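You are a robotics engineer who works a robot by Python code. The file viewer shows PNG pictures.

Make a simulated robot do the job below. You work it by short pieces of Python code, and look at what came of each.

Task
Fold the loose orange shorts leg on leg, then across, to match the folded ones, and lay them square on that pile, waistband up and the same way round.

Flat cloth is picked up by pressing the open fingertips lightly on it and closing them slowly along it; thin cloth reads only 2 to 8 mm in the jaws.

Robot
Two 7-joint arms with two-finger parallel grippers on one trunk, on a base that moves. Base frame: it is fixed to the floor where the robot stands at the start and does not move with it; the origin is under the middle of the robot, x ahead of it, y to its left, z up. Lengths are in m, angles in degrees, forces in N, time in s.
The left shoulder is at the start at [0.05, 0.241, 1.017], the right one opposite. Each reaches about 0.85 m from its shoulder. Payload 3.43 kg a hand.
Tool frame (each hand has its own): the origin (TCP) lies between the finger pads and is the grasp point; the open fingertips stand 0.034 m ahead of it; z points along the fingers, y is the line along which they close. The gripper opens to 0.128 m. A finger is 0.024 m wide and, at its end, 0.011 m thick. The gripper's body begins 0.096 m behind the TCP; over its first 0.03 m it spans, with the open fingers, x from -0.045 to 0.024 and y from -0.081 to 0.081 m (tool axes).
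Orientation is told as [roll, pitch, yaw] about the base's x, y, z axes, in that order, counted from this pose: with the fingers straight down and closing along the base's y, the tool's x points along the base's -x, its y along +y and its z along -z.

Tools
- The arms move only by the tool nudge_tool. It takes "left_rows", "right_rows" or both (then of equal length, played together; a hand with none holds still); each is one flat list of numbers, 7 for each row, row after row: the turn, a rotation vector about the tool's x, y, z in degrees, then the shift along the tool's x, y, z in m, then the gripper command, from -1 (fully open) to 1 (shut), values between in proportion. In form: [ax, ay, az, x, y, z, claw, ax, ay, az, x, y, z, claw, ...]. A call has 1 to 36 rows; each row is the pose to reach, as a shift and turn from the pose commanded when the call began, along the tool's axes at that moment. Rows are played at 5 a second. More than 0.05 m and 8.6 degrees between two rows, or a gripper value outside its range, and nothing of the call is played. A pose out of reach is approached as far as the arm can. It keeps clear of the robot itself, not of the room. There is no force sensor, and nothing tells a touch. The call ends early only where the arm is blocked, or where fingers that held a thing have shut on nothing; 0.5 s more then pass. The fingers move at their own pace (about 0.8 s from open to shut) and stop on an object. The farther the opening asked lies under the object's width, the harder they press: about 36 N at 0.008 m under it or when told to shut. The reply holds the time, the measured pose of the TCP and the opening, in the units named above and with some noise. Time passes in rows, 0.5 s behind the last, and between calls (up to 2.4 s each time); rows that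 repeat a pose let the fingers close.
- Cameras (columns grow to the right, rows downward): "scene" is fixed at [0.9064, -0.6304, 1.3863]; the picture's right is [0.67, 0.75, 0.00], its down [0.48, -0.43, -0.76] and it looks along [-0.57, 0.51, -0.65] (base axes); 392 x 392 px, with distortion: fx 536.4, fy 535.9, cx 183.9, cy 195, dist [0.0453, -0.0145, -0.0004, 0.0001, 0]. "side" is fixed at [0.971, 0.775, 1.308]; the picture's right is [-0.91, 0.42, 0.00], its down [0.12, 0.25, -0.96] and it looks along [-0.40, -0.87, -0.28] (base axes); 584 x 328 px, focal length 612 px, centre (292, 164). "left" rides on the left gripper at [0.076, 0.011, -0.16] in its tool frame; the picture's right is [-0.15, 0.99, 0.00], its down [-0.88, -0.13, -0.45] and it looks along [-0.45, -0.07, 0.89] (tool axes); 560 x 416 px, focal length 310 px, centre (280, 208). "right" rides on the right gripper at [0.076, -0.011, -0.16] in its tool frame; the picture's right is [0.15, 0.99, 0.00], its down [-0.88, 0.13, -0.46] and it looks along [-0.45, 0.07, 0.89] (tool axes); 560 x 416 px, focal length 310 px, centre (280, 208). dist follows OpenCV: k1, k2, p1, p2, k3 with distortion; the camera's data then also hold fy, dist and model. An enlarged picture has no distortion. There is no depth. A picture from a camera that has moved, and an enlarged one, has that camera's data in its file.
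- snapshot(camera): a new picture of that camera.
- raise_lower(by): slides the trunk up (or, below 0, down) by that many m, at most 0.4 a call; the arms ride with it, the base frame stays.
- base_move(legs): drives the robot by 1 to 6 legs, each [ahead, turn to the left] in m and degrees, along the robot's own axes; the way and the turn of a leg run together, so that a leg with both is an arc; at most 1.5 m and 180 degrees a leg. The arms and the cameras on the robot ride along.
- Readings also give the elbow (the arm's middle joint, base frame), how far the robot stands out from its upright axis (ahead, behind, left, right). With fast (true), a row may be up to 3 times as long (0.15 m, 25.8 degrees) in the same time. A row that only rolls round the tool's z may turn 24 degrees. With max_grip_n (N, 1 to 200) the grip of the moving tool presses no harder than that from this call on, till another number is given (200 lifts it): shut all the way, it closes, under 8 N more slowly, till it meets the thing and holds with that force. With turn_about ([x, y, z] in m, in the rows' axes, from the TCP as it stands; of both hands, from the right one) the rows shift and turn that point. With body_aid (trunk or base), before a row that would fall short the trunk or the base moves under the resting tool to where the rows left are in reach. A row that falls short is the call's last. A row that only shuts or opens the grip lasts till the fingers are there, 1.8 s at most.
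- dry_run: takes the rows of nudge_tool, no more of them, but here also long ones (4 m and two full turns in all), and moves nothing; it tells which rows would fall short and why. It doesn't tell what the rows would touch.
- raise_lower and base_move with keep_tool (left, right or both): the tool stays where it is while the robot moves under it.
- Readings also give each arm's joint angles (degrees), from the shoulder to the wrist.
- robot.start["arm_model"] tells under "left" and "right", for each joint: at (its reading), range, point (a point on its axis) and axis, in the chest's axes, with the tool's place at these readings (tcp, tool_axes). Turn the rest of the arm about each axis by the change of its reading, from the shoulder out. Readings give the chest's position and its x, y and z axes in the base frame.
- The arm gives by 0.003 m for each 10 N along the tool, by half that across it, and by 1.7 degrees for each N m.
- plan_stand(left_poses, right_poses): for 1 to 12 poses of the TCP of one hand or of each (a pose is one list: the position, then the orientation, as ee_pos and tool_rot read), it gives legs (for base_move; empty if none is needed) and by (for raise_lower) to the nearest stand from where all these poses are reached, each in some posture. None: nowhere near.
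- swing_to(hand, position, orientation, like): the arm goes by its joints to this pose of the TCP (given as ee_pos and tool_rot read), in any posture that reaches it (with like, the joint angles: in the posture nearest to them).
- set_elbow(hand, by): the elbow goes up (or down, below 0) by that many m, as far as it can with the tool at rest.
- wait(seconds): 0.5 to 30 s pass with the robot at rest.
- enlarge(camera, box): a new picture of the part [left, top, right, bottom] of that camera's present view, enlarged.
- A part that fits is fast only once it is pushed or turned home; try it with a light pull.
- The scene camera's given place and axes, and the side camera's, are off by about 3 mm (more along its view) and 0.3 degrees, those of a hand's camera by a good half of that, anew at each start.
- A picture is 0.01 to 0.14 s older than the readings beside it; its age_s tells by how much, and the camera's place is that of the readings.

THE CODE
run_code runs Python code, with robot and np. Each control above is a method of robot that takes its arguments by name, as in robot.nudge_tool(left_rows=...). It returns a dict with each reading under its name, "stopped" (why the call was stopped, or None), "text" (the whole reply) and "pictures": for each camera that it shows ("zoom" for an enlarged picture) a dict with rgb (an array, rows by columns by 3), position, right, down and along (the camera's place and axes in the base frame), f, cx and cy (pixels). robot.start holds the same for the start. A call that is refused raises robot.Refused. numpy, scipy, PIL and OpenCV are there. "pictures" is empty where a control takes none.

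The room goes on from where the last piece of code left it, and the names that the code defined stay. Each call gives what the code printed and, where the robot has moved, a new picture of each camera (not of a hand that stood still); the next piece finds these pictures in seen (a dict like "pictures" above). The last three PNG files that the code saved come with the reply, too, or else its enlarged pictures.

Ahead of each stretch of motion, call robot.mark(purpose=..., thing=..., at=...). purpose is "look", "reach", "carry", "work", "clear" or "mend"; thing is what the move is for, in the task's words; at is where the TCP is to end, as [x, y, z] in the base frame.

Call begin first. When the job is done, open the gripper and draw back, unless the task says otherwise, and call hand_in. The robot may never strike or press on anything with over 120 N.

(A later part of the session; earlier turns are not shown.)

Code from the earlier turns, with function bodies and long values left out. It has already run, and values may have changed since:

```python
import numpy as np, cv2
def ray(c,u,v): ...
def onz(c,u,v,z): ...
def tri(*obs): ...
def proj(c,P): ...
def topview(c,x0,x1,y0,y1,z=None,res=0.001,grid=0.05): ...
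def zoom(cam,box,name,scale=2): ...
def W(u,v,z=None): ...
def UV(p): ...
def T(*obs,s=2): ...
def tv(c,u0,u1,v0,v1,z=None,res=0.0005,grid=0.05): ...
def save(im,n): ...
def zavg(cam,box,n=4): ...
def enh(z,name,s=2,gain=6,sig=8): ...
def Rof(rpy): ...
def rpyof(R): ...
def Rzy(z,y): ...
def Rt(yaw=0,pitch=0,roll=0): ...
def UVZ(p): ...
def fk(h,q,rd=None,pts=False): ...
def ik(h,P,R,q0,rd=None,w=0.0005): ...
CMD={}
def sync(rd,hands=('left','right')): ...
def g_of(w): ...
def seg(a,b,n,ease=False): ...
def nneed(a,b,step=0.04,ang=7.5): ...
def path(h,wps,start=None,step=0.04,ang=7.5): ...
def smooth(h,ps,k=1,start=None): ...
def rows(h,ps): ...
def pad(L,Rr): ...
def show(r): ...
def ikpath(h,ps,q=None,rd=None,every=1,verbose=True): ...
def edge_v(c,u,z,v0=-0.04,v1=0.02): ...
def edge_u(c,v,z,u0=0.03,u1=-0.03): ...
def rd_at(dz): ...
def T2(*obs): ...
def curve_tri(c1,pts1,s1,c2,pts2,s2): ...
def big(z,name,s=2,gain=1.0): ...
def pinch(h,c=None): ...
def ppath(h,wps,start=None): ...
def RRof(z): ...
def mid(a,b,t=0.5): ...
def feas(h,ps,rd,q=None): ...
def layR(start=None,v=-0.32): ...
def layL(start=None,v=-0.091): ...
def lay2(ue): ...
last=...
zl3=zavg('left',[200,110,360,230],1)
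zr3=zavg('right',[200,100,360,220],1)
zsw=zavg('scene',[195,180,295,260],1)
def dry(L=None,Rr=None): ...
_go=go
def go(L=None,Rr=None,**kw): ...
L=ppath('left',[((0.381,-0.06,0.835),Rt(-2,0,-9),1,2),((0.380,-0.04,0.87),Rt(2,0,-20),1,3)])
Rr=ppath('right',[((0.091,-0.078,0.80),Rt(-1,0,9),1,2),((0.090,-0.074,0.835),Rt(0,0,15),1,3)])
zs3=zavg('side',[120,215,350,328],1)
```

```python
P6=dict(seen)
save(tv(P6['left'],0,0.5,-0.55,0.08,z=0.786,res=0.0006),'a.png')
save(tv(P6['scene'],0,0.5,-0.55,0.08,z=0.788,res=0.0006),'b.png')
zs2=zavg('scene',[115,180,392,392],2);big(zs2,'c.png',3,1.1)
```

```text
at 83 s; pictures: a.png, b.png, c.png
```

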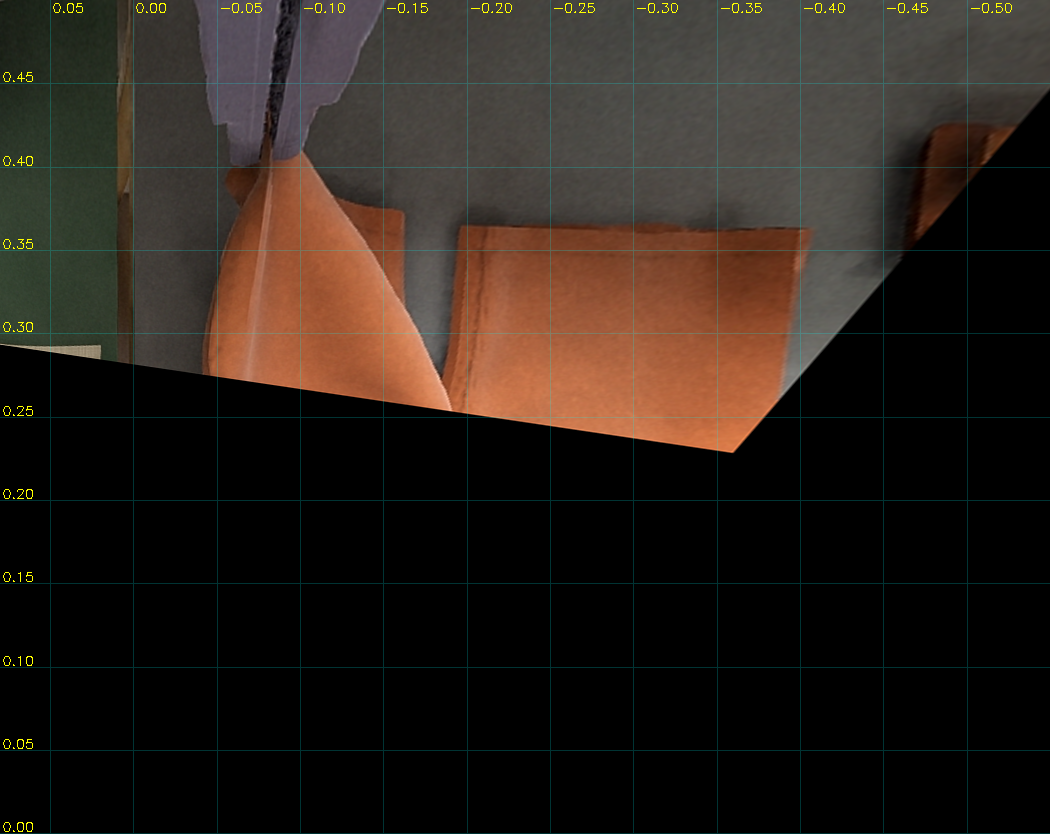

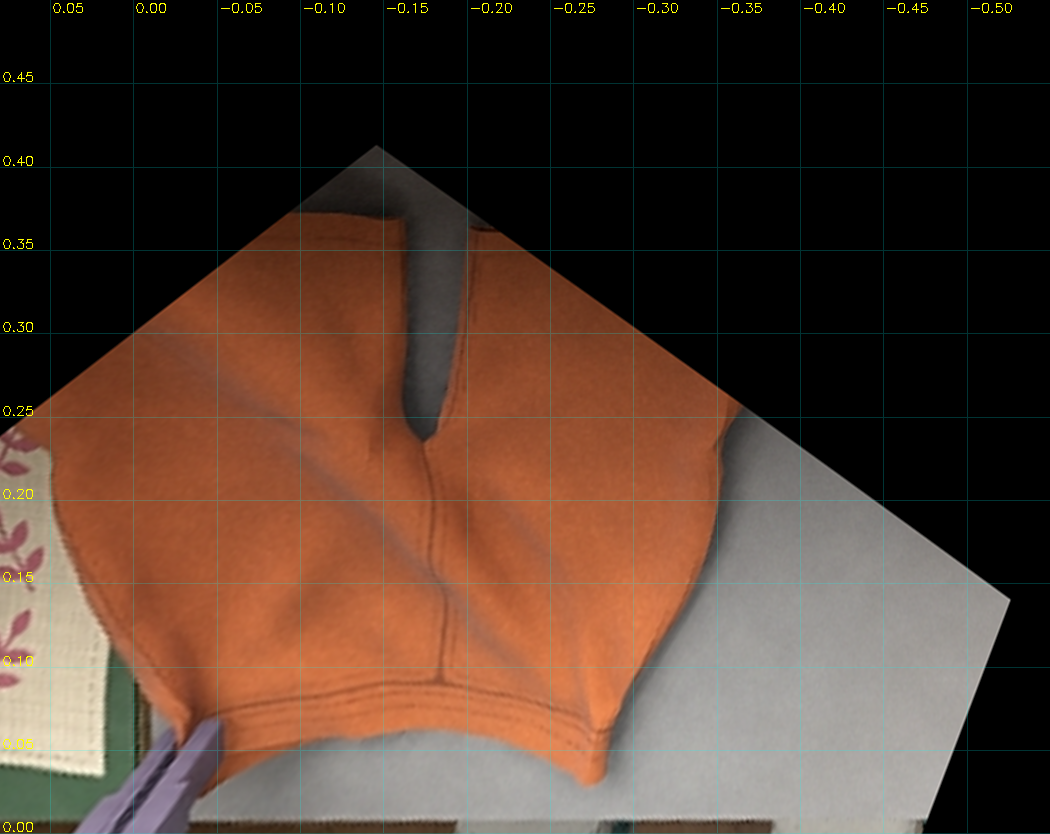

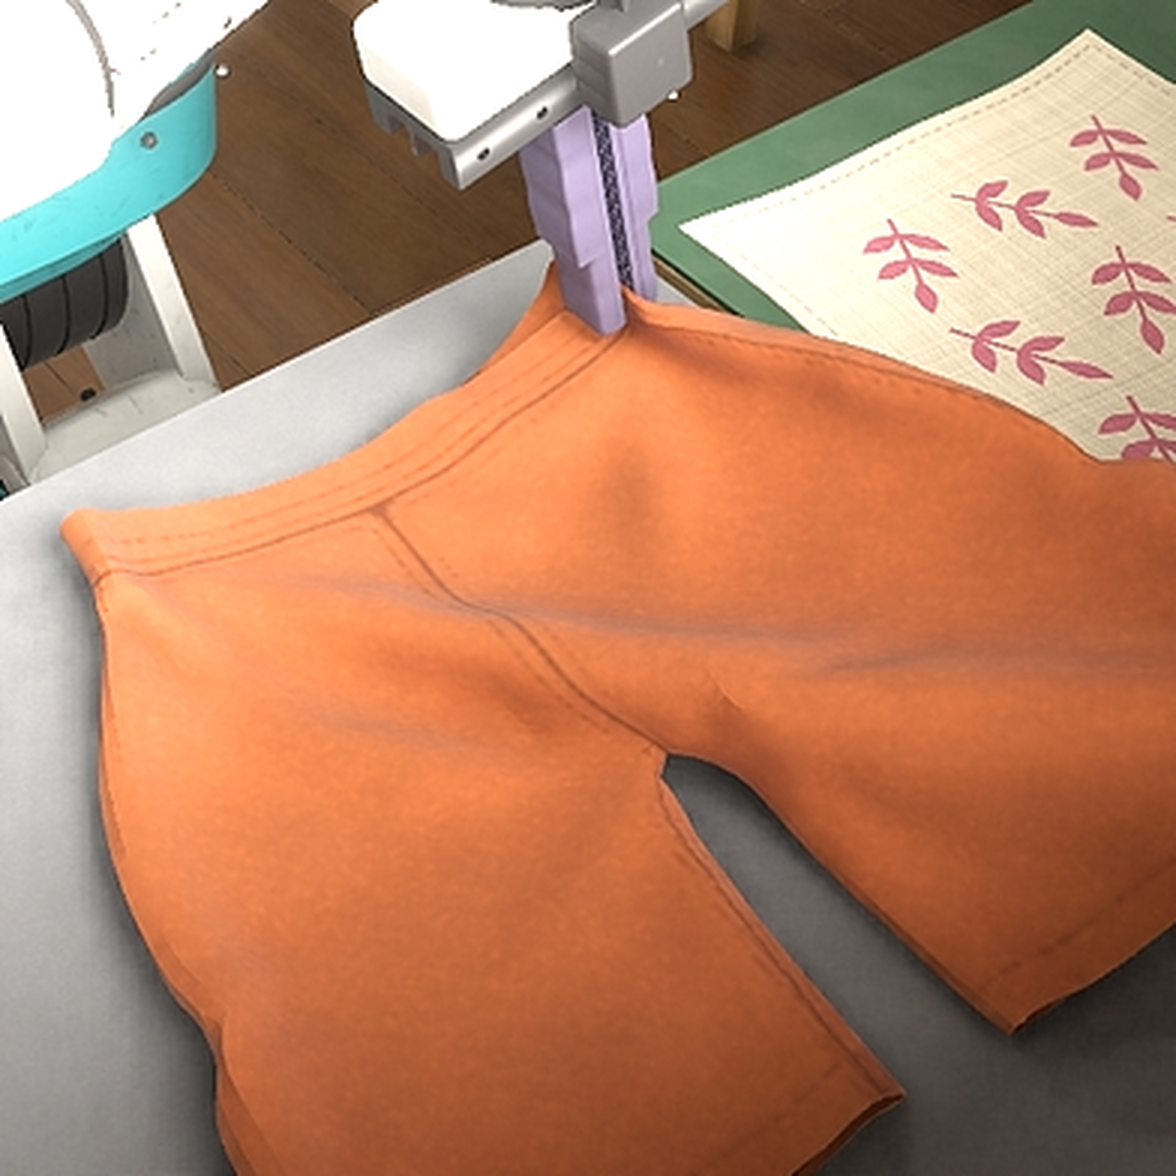

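```python
print('R waist top corner',T2((zs2,68,518,3),(zs3,1185,210,2.5)))
print('R waist band line',T2((zs2,100,578,3),(zs3,1098,226,2.5)))
print('centre junction',T2((zs2,385,510,3),(P6['right'],123,142,1)))
print('R kink',T2((zs2,222,1030,3),(zs3,545,213,2.5)))
print('R inner hem',T2((zs2,905,1098,3),(P6['left'],165,128,1)))
print('L inner hem',T2((zs2,1012,1032,3),(P6['left'],196,135,1)))
for z in (0.786,0.795,0.805): print('R outer hem',UVZ(onz(P6['left'],33,131,z)))
zl3=zavg('left',[0,0,220,165],2);big(zl3,'a.png',2,1.4)
zr3=zavg('right',[0,40,310,270],1);big(zr3,'b.png',2,1.0)
```

```text
R waist top corner (array([ 0.0425, -0.2831,  0.8039]), [0.0019, 0.0019])
R waist band line (array([ 0.0714, -0.2878,  0.8006]), [0.0012, 0.0012])
centre junction (array([ 0.0887, -0.1766,  0.7801]), [0.0004, 0.0004])
R kink (array([ 0.244 , -0.3533,  0.8041]), [0.001, 0.001])
R inner hem (array([ 0.3652, -0.1994,  0.7839]), [0.0006, 0.0006])
L inner hem (array([ 0.3712, -0.1603,  0.788 ]), [0.0018, 0.0018])
R outer hem [ 0.3629 -0.4069  0.786 ]
R outer hem [ 0.3608 -0.3918  0.795 ]
R outer hem [ 0.3585 -0.3749  0.805 ]
at 83 s; pictures: a.png, b.png
```

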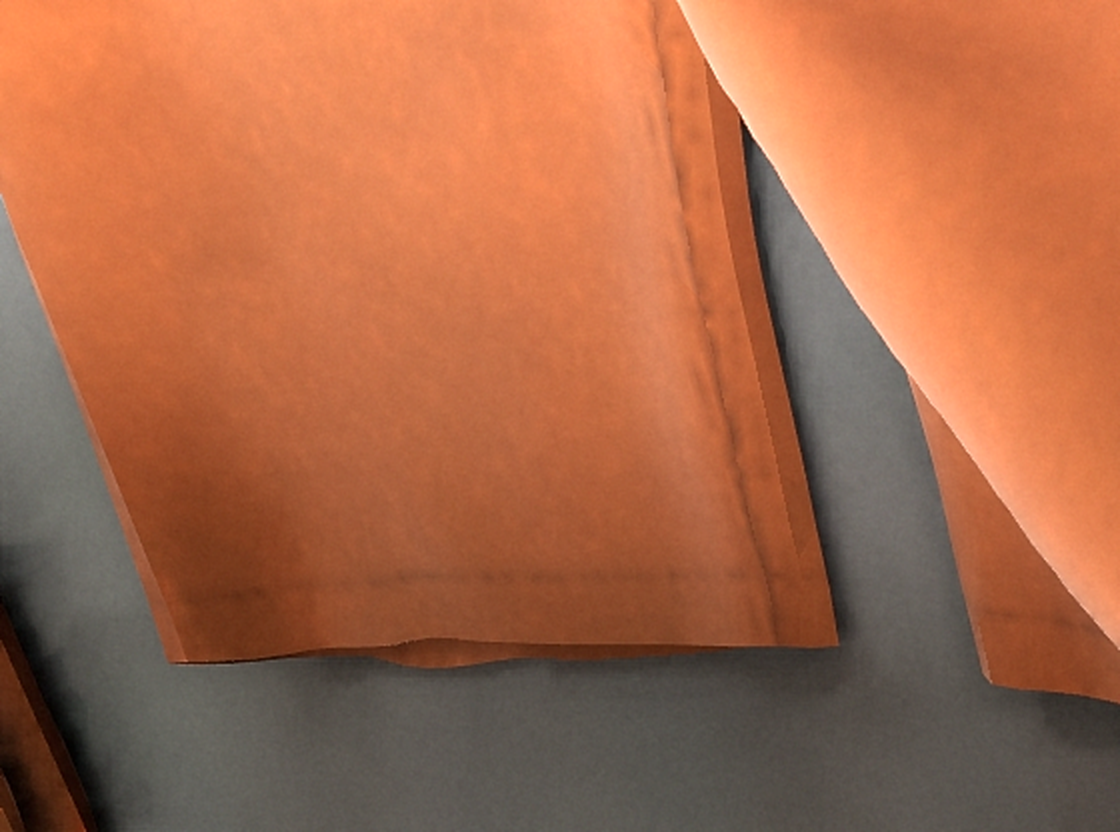

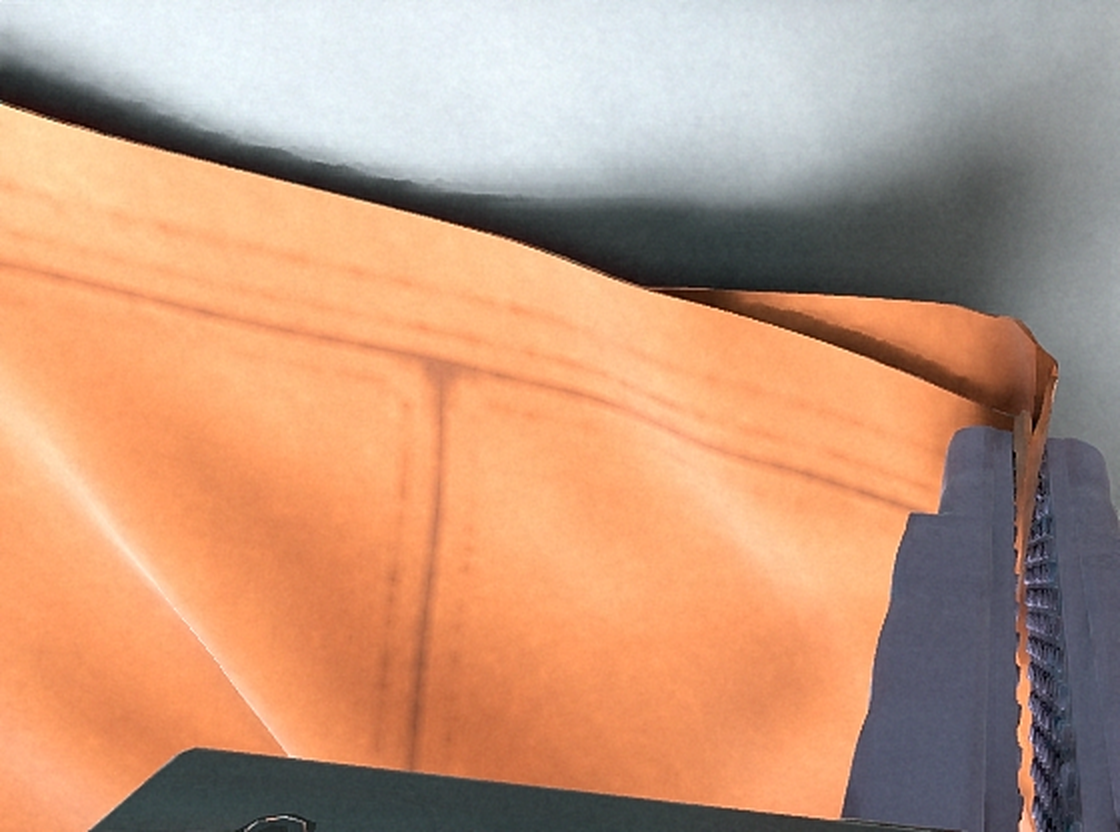

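```python
robot.mark(purpose='work',thing='loose orange shorts: fold leg on leg',at=list(W(0.058,-0.29,0.83)))
L=ppath('left',[((0.374,-0.095,0.935),Rt(0,4,-18),1,3),((0.364,-0.18,0.962),Rt(-2,8,-10),1,3),((0.354,-0.27,0.93),Rt(-4,12,-3),1,3),((0.348,-0.335,0.865),Rt(-6,14,2),1,3)])
Rr=ppath('right',[((0.083,-0.115,0.872),Rt(0,0,12),1,3),((0.074,-0.175,0.886),Rt(-2,0,12),1,3),((0.065,-0.228,0.868),Rt(-4,0,20),1,3),((0.060,-0.258,0.84),Rt(-6,0,27),1,3)])
print([round(float(np.linalg.norm(pinch('left',a)-pinch('right',b))),3) for a,b in zip(L,Rr)])
r=go(smooth('left',L),smooth('right',Rr))
zs3=zavg('side',[120,180,350,318],1);big(zs3,'a.png',2.5,1.3)
```

```text
[0.295, 0.297, 0.298, 0.299, 0.299, 0.3, 0.299, 0.298, 0.299, 0.298, 0.298, 0.299]
12 rows; every row is in reach
t 85.4 stopped None chest z 1.0565
left uvz [ 0.3396 -0.3345  0.8981] rot [1.9, -14.1, -12.4] w 0.0027 q [110.4, -9.7, -108.8, 58.8, 105.7, -76.7, 59.0] elb [ 0.1291 -0.0787  1.156 ] err [-0.      0.0008  0.0001]
right uvz [ 0.0577 -0.2723  0.8685] rot [27.0, -0.2, -12.0] w 0.0044 q [85.0, 39.3, -79.4, 143.3, -96.0, 72.3, -68.8] elb [ 0.101  -0.6721  1.038 ] err [-0.0006  0.0011 -0.0018]
at 86 s; pictures: scene, right, left, side, a.png
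```

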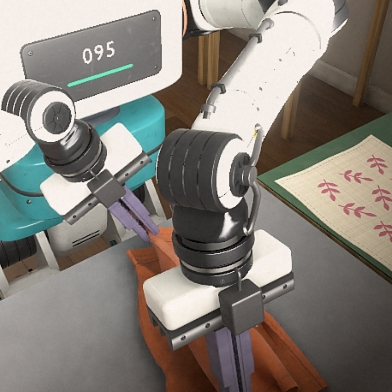

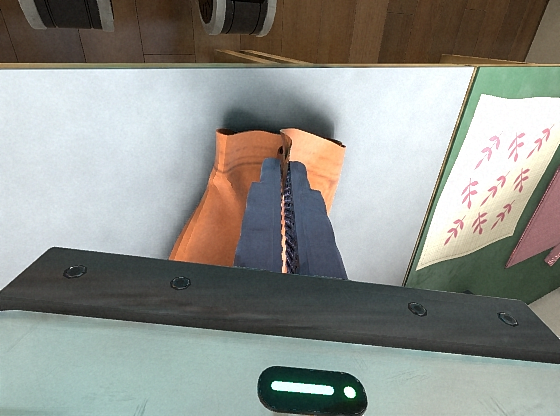

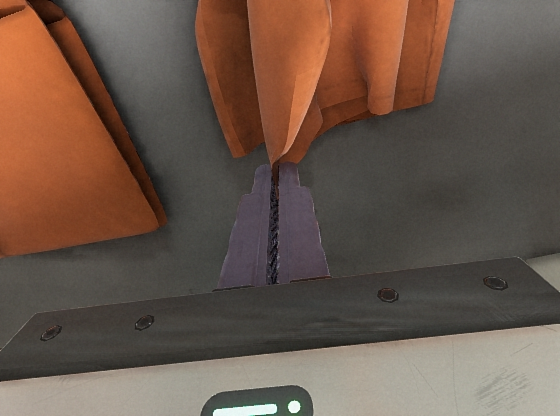

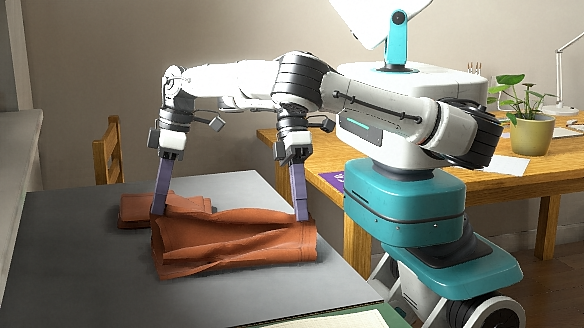

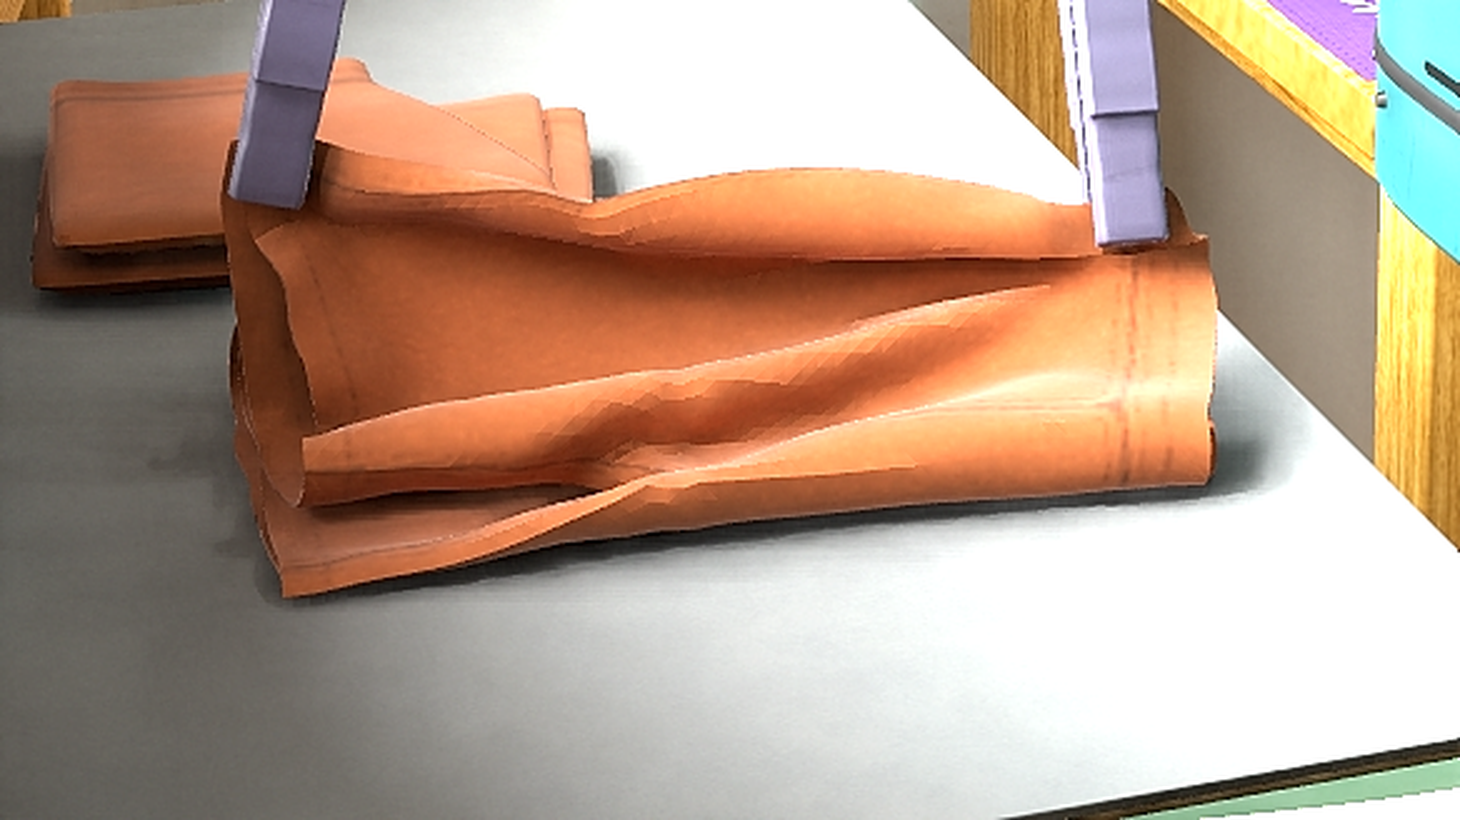

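```python
zl3=zavg('left',[180,0,460,210],2);big(zl3,'a.png',2,1.4)
zr3=zavg('right',[160,100,380,265],1);big(zr3,'b.png',2,1.0)
print('R inner hem',T2((zl3,1018,405,2),(zs3,283,597,2.5)))
print('L ridge hem',T2((zl3,800,455,2),(zs3,303,470,2.5)))
for z in (0.79,0.8): print('R outer hem',UVZ(onz(seen['left'],235,157,z)),'R waist',UVZ(onz(seen['right'],217,130,z)),'fold',UVZ(onz(seen['right'],346,146,z)))
```

```text
R inner hem (array([ 0.3648, -0.1972,  0.7858]), [0.0024, 0.0024])
L ridge hem (array([ 0.3518, -0.2491,  0.8046]), [0.0035, 0.0035])
R outer hem [ 0.3677 -0.377   0.79  ] R waist [ 0.0384 -0.2849  0.79  ] fold [ 0.0626 -0.1653  0.79  ]
R outer hem [ 0.3621 -0.3745  0.8   ] R waist [ 0.0354 -0.2878  0.8   ] fold [ 0.0585 -0.1737  0.8   ]
at 86 s; pictures: a.png, b.png
```

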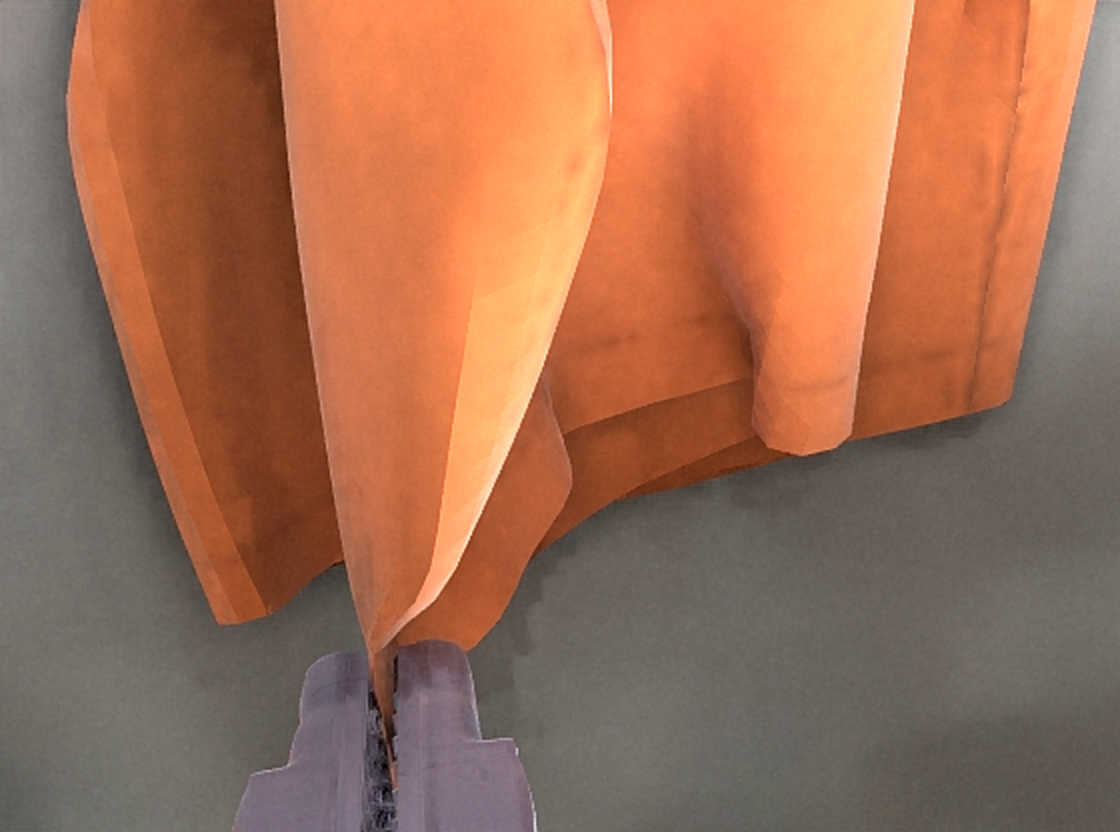

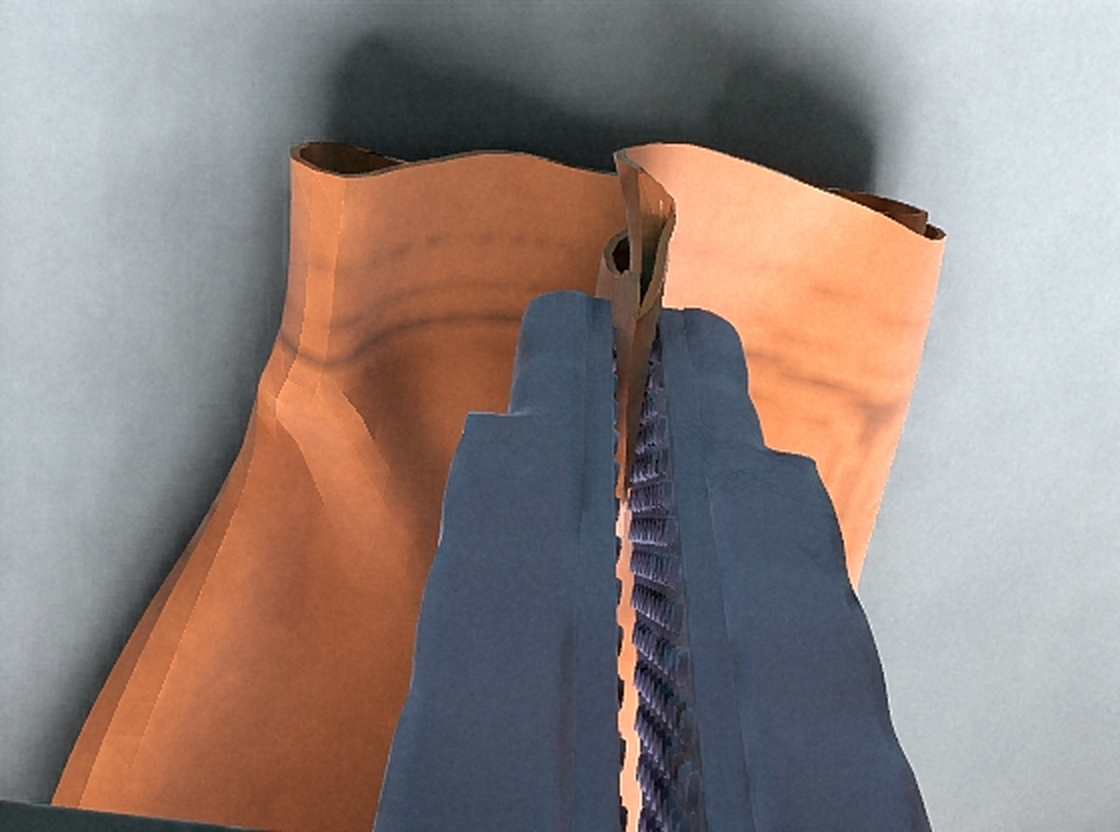

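```python
robot.mark(purpose='mend',thing='loose orange shorts: line up the inner edges of the legs',at=list(W(0.36,-0.17,0.995)))
L=ppath('left',[((0.356,-0.265,0.94),Rt(-4,11,-2),1,3),((0.364,-0.17,0.962),Rt(-2,7,-4),1,3)])
Rr=ppath('right',[((0.067,-0.222,0.872),Rt(-4,0,20),1,3),((0.075,-0.175,0.886),Rt(-2,0,14),1,3)])
r=go(smooth('left',L),smooth('right',Rr))
zs3=zavg('side',[120,160,350,298],1);big(zs3,'a.png',2.5,1.3)
zl3=zavg('left',[130,0,410,210],1);big(zl3,'b.png',2,1.4)
```

```text
6 rows; every row is in reach
t 87.3 stopped None chest z 1.0571
left uvz [ 0.3599 -0.1672  0.9953] rot [-4.2, -6.9, -8.6] w 0.0027 q [116.8, 15.5, -103.7, 64.6, 114.0, -87.9, 43.9] elb [0.1157 0.0556 1.19  ] err [-0.      0.0003 -0.0004]
right uvz [ 0.074  -0.1827  0.9174] rot [14.1, -0.3, -8.1] w 0.0044 q [97.5, 10.2, -78.5, 117.8, -82.9, 84.8, -68.3] elb [ 0.1537 -0.5256  1.101 ] err [-0.0006  0.0006 -0.0016]
at 88 s; pictures: scene, right, left, side, a.png, b.png
```

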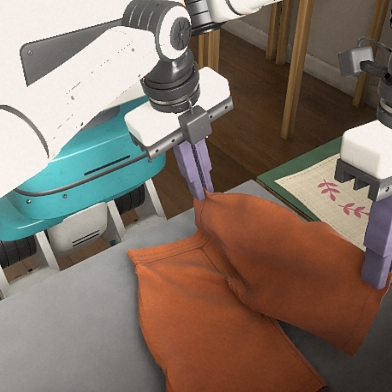

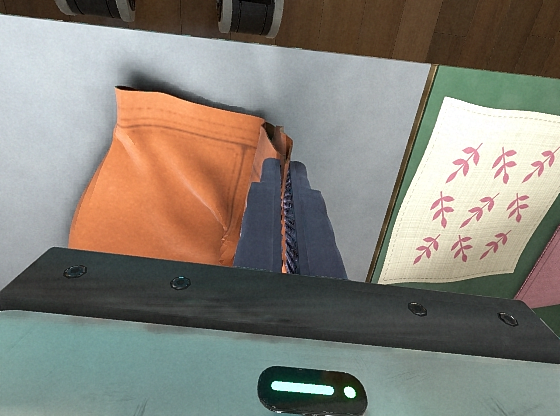

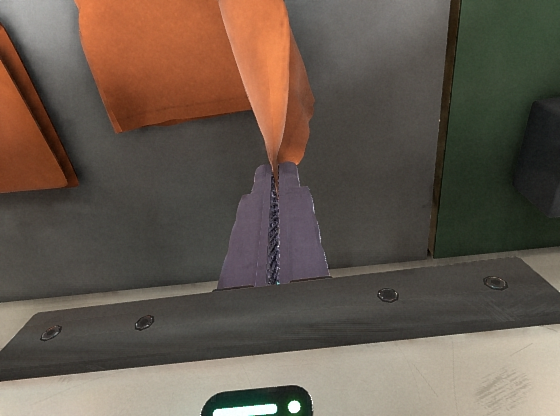

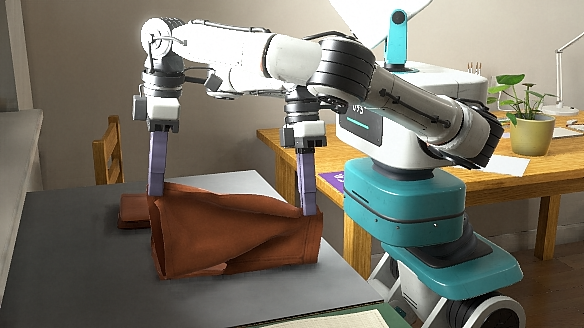

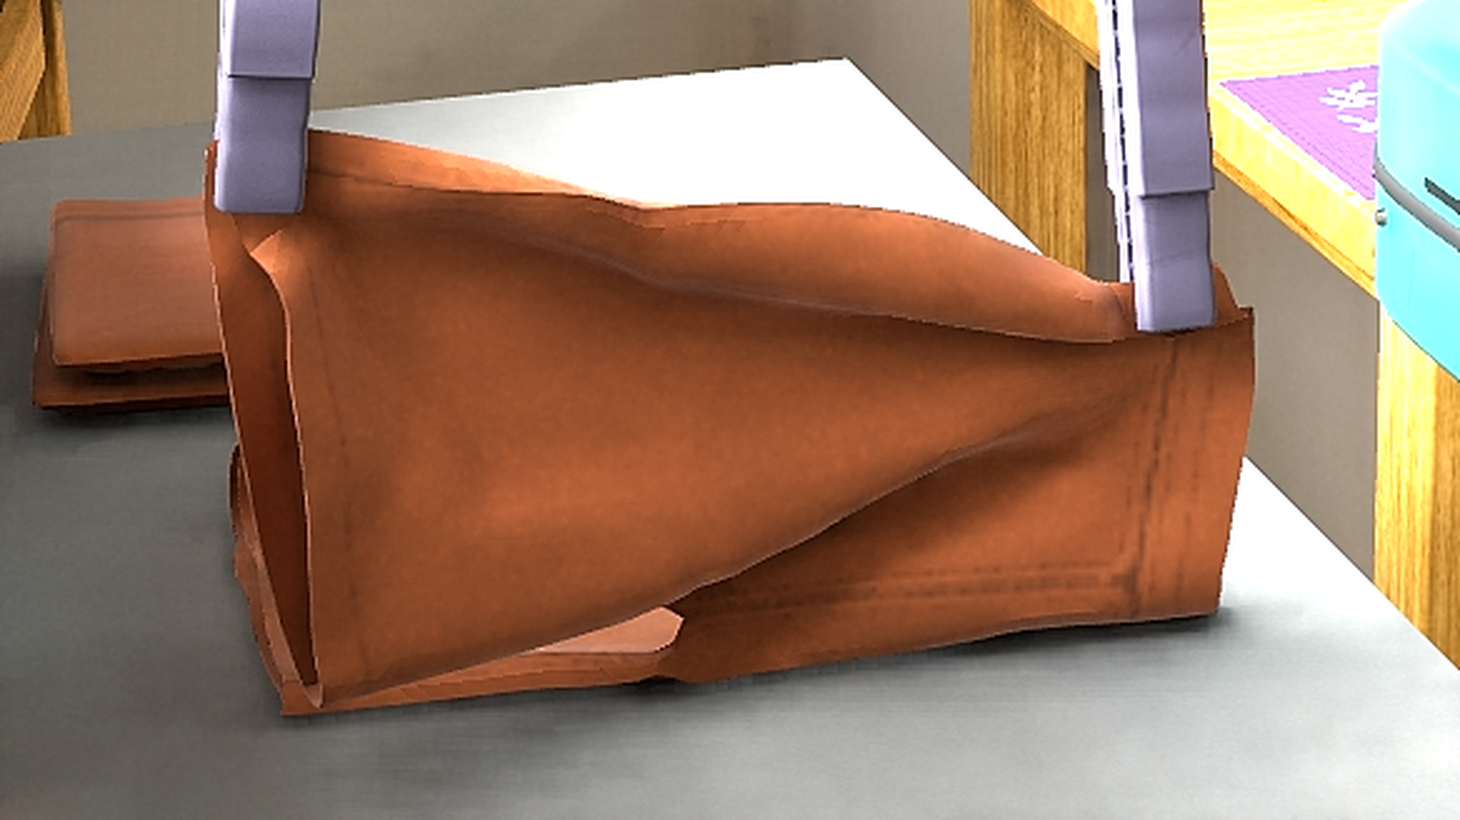

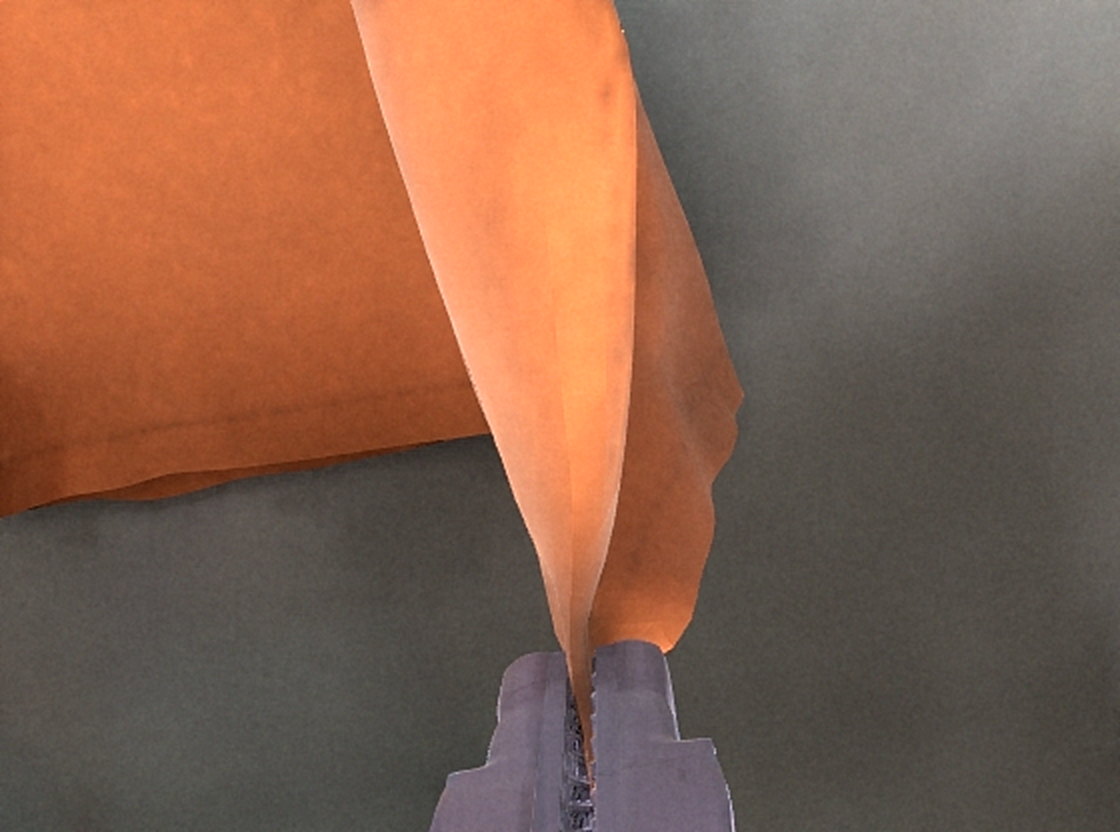

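```python
zs2=zavg('scene',[200,240,392,392],1);big(zs2,'a.png',2.5,1.2)
print(T2((zs3,320,703,2.5),(seen['scene'],353,356,1)))
print(T2((zs3,322,690,2.5),(zl3,743,398,2)))
```

```text
(array([ 0.3578, -0.1569,  0.8061]), [0.0028, 0.0028])
(array([ 0.3575, -0.1388,  0.8205]), [0.0013, 0.0013])
at 90 s; pictures: a.png
```

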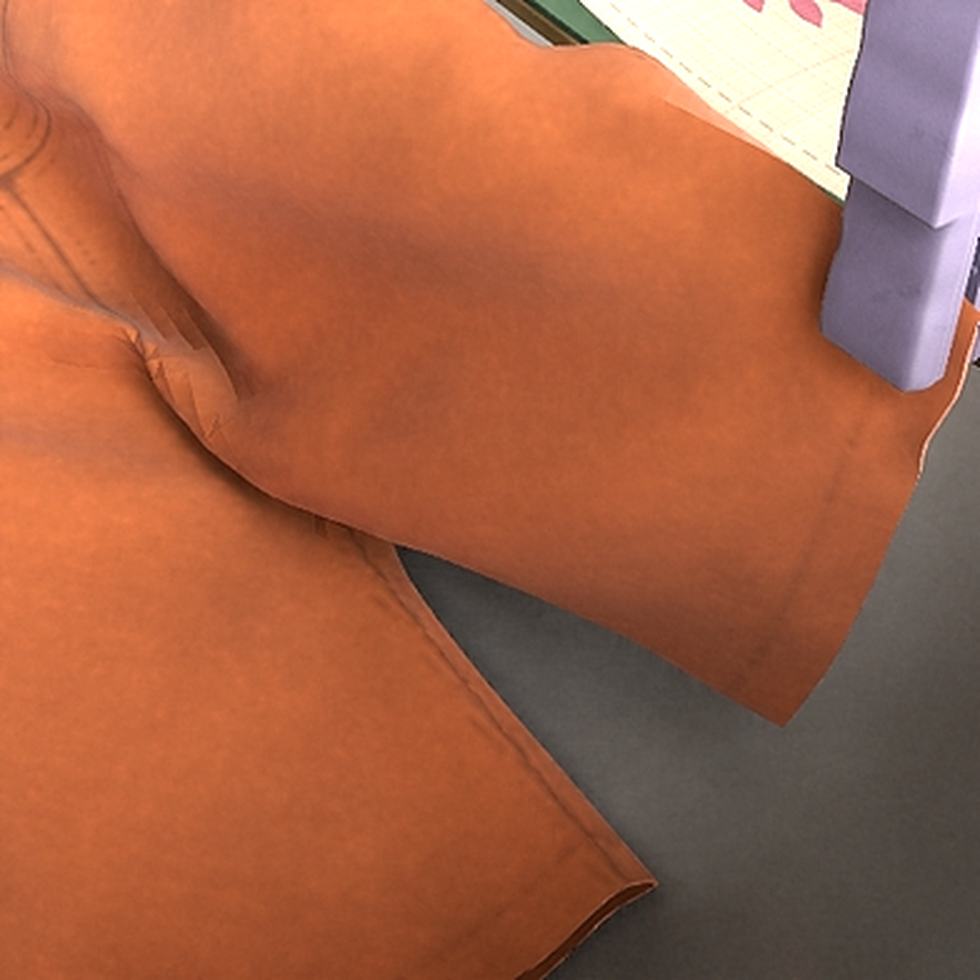

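```python
robot.mark(purpose='work',thing='loose orange shorts: fold leg on leg',at=list(W(0.056,-0.284,0.83)))
L=ppath('left',[((0.364,-0.196,0.942),Rt(-3,8,0),1,2),((0.360,-0.246,0.905),Rt(-4,10,4),1,2),((0.355,-0.30,0.855),Rt(-5,12,7),1,2),((0.350,-0.352,0.800),Rt(-6,14,9),1,3)])
Rr=ppath('right',[((0.072,-0.195,0.877),Rt(-2,0,17),1,2),((0.068,-0.222,0.858),Rt(-4,-2,20),1,2),((0.063,-0.248,0.832),Rt(-5,-4,22),1,2),((0.058,-0.271,0.801),Rt(-6,-5,22),1,3)])
r=go(L,Rr)
zs3=zavg('side',[120,180,350,318],1);big(zs3,'a.png',2.5,1.3)
zl3=zavg('left',[200,10,520,250],1);big(zl3,'b.png',2,1.4)
zr3=zavg('right',[180,100,420,280],1);big(zr3,'c.png',2,1.0)
```

```text
9 rows; left hand would fall short: row 9 (row 9: the arm would meet the robot's body; short by 0.006 m and 0.0 degrees; no clear posture reaches the last pose from here; it does with the base 0.1 m ahead and 0.0 to the left; it does with the tool turned by [-14.0, 3.0, -4.0] degrees about the base axes; with body_aid the robot looks for a place from which the rows are in reach)
NOT MOVED
at 90 s; pictures: scene, side, a.png, b.png, c.png
```

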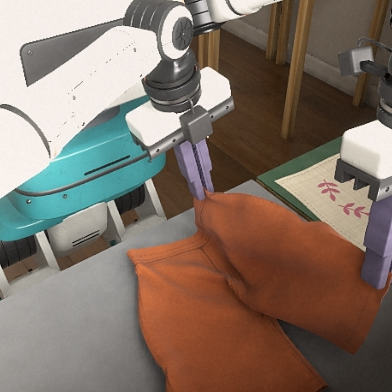

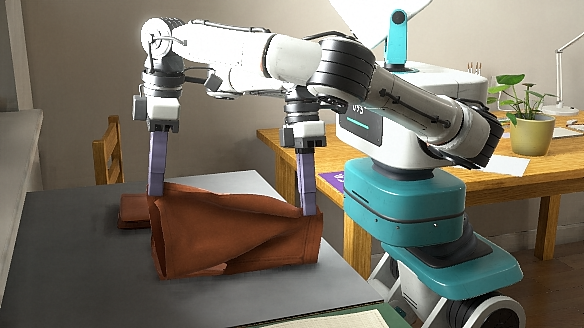

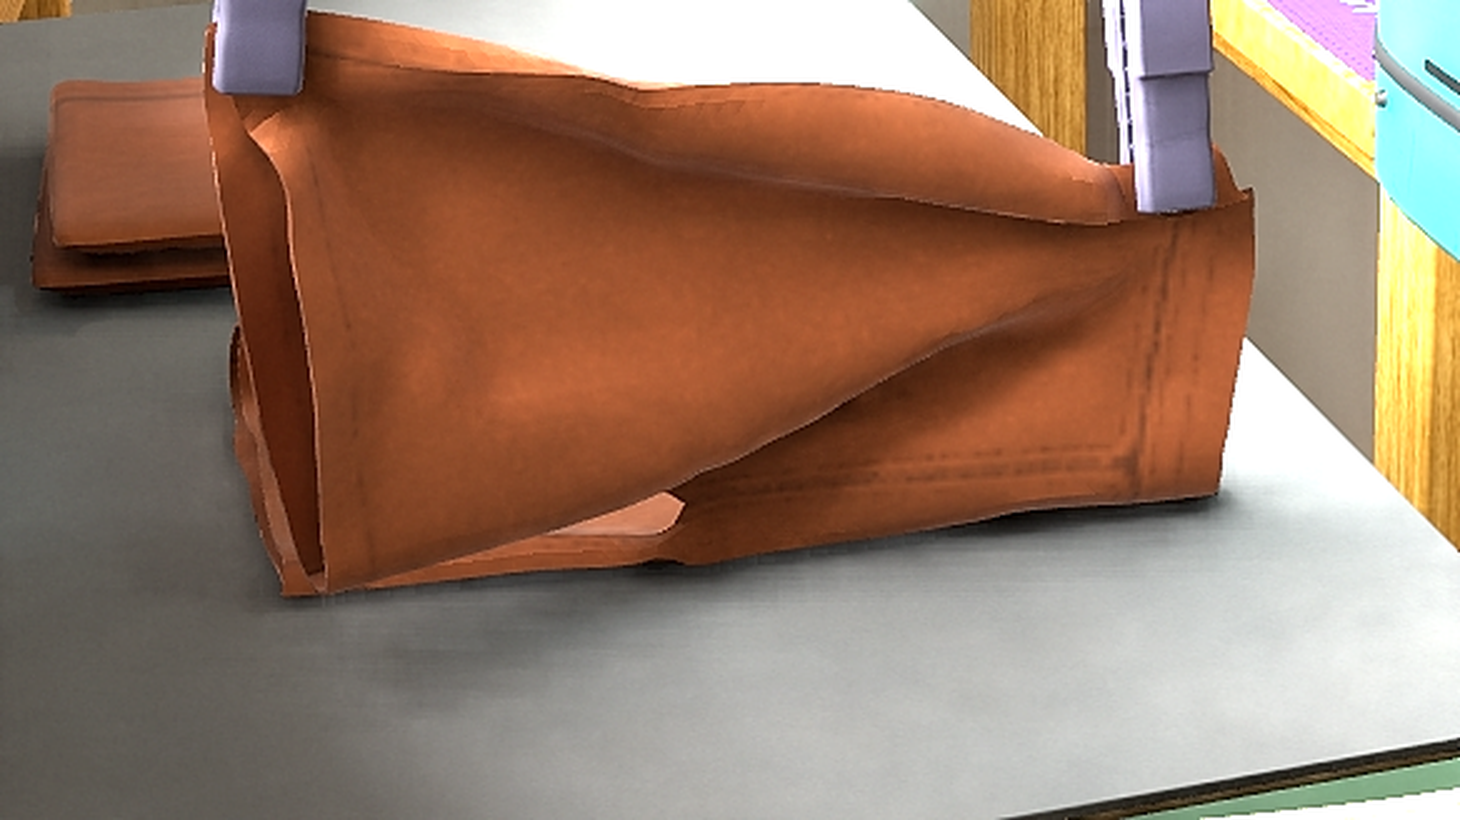

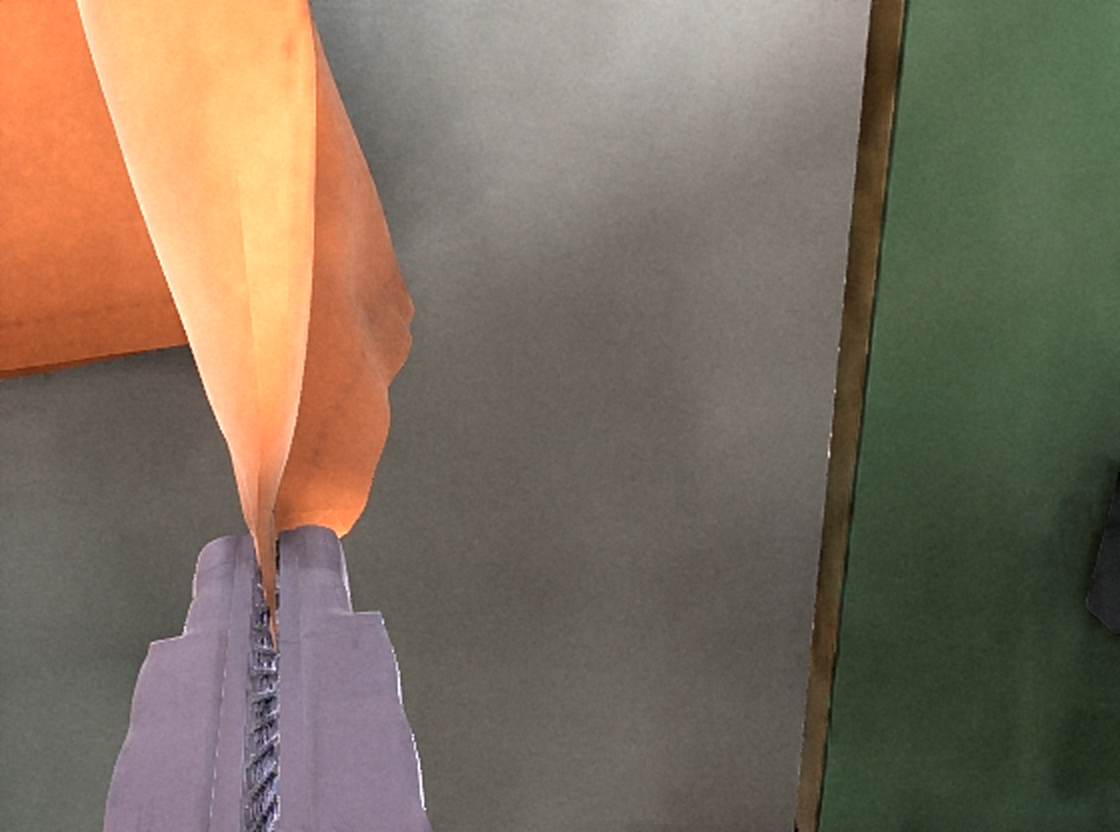

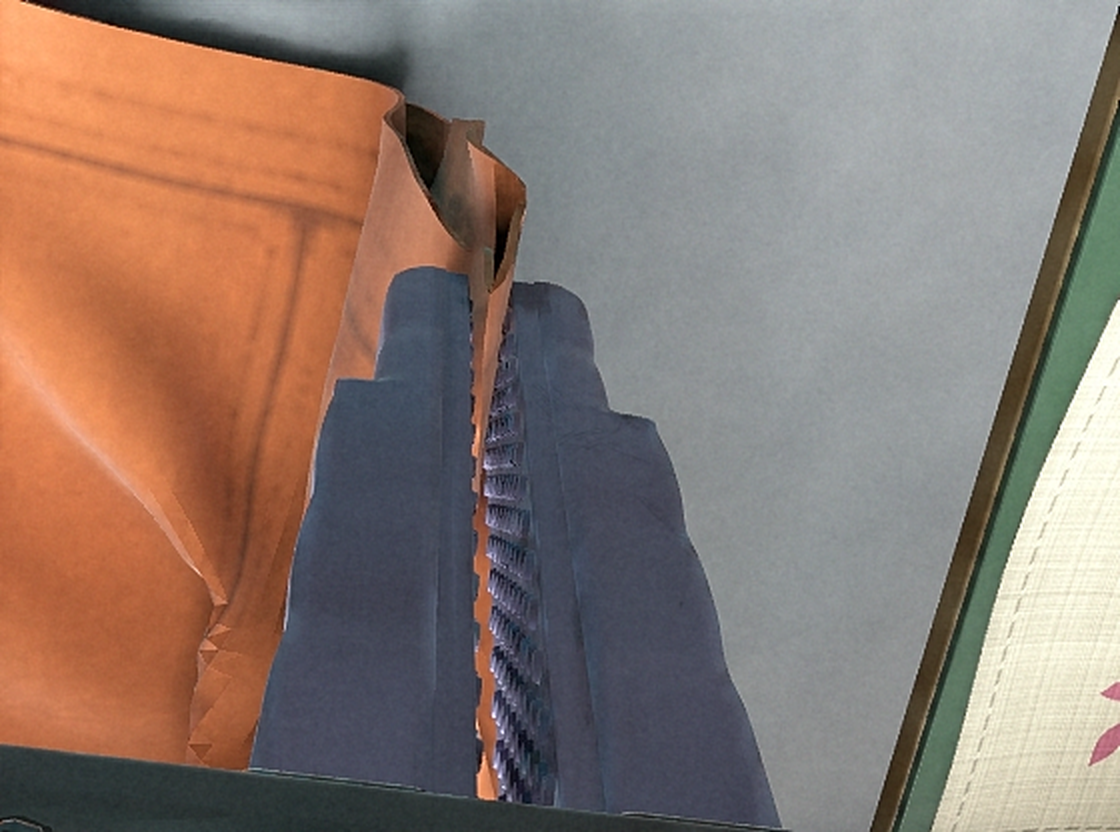

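```python
L=ppath('left',[((0.364,-0.196,0.942),Rt(-3,8,-1),1,2),((0.360,-0.246,0.905),Rt(-4,10,0),1,2),((0.355,-0.30,0.855),Rt(-5,12,1),1,2),((0.350,-0.352,0.800),Rt(-6,15,1),1,3)])
r=go(L,Rr)
if r:
    zs3=zavg('side',[120,180,350,318],1);big(zs3,'a.png',2.5,1.3)
    zl3=zavg('left',[200,10,520,250],1);big(zl3,'b.png',2,1.4)
    zr3=zavg('right',[180,100,420,280],1);big(zr3,'c.png',2,1.0)
```

```text
9 rows; every row is in reach
t 92.1 stopped None chest z 1.0572
left uvz [ 0.3403 -0.3511  0.8324] rot [0.8, -14.9, -12.2] w 0.0027 q [103.5, -12.0, -111.7, 58.4, 100.7, -70.2, 62.4] elb [ 0.1364 -0.091   1.12  ] err [-0.0008  0.0006 -0.0004]
right uvz [ 0.0593 -0.2834  0.8305] rot [22.0, 4.8, -11.9] w 0.0045 q [80.9, 39.2, -83.4, 139.0, -95.6, 73.4, -73.3] elb [ 0.0999 -0.6712  1.02  ] err [-0.0001  0.0006 -0.0019]
at 93 s; pictures: scene, right, left, side, a.png, b.png, c.png
```

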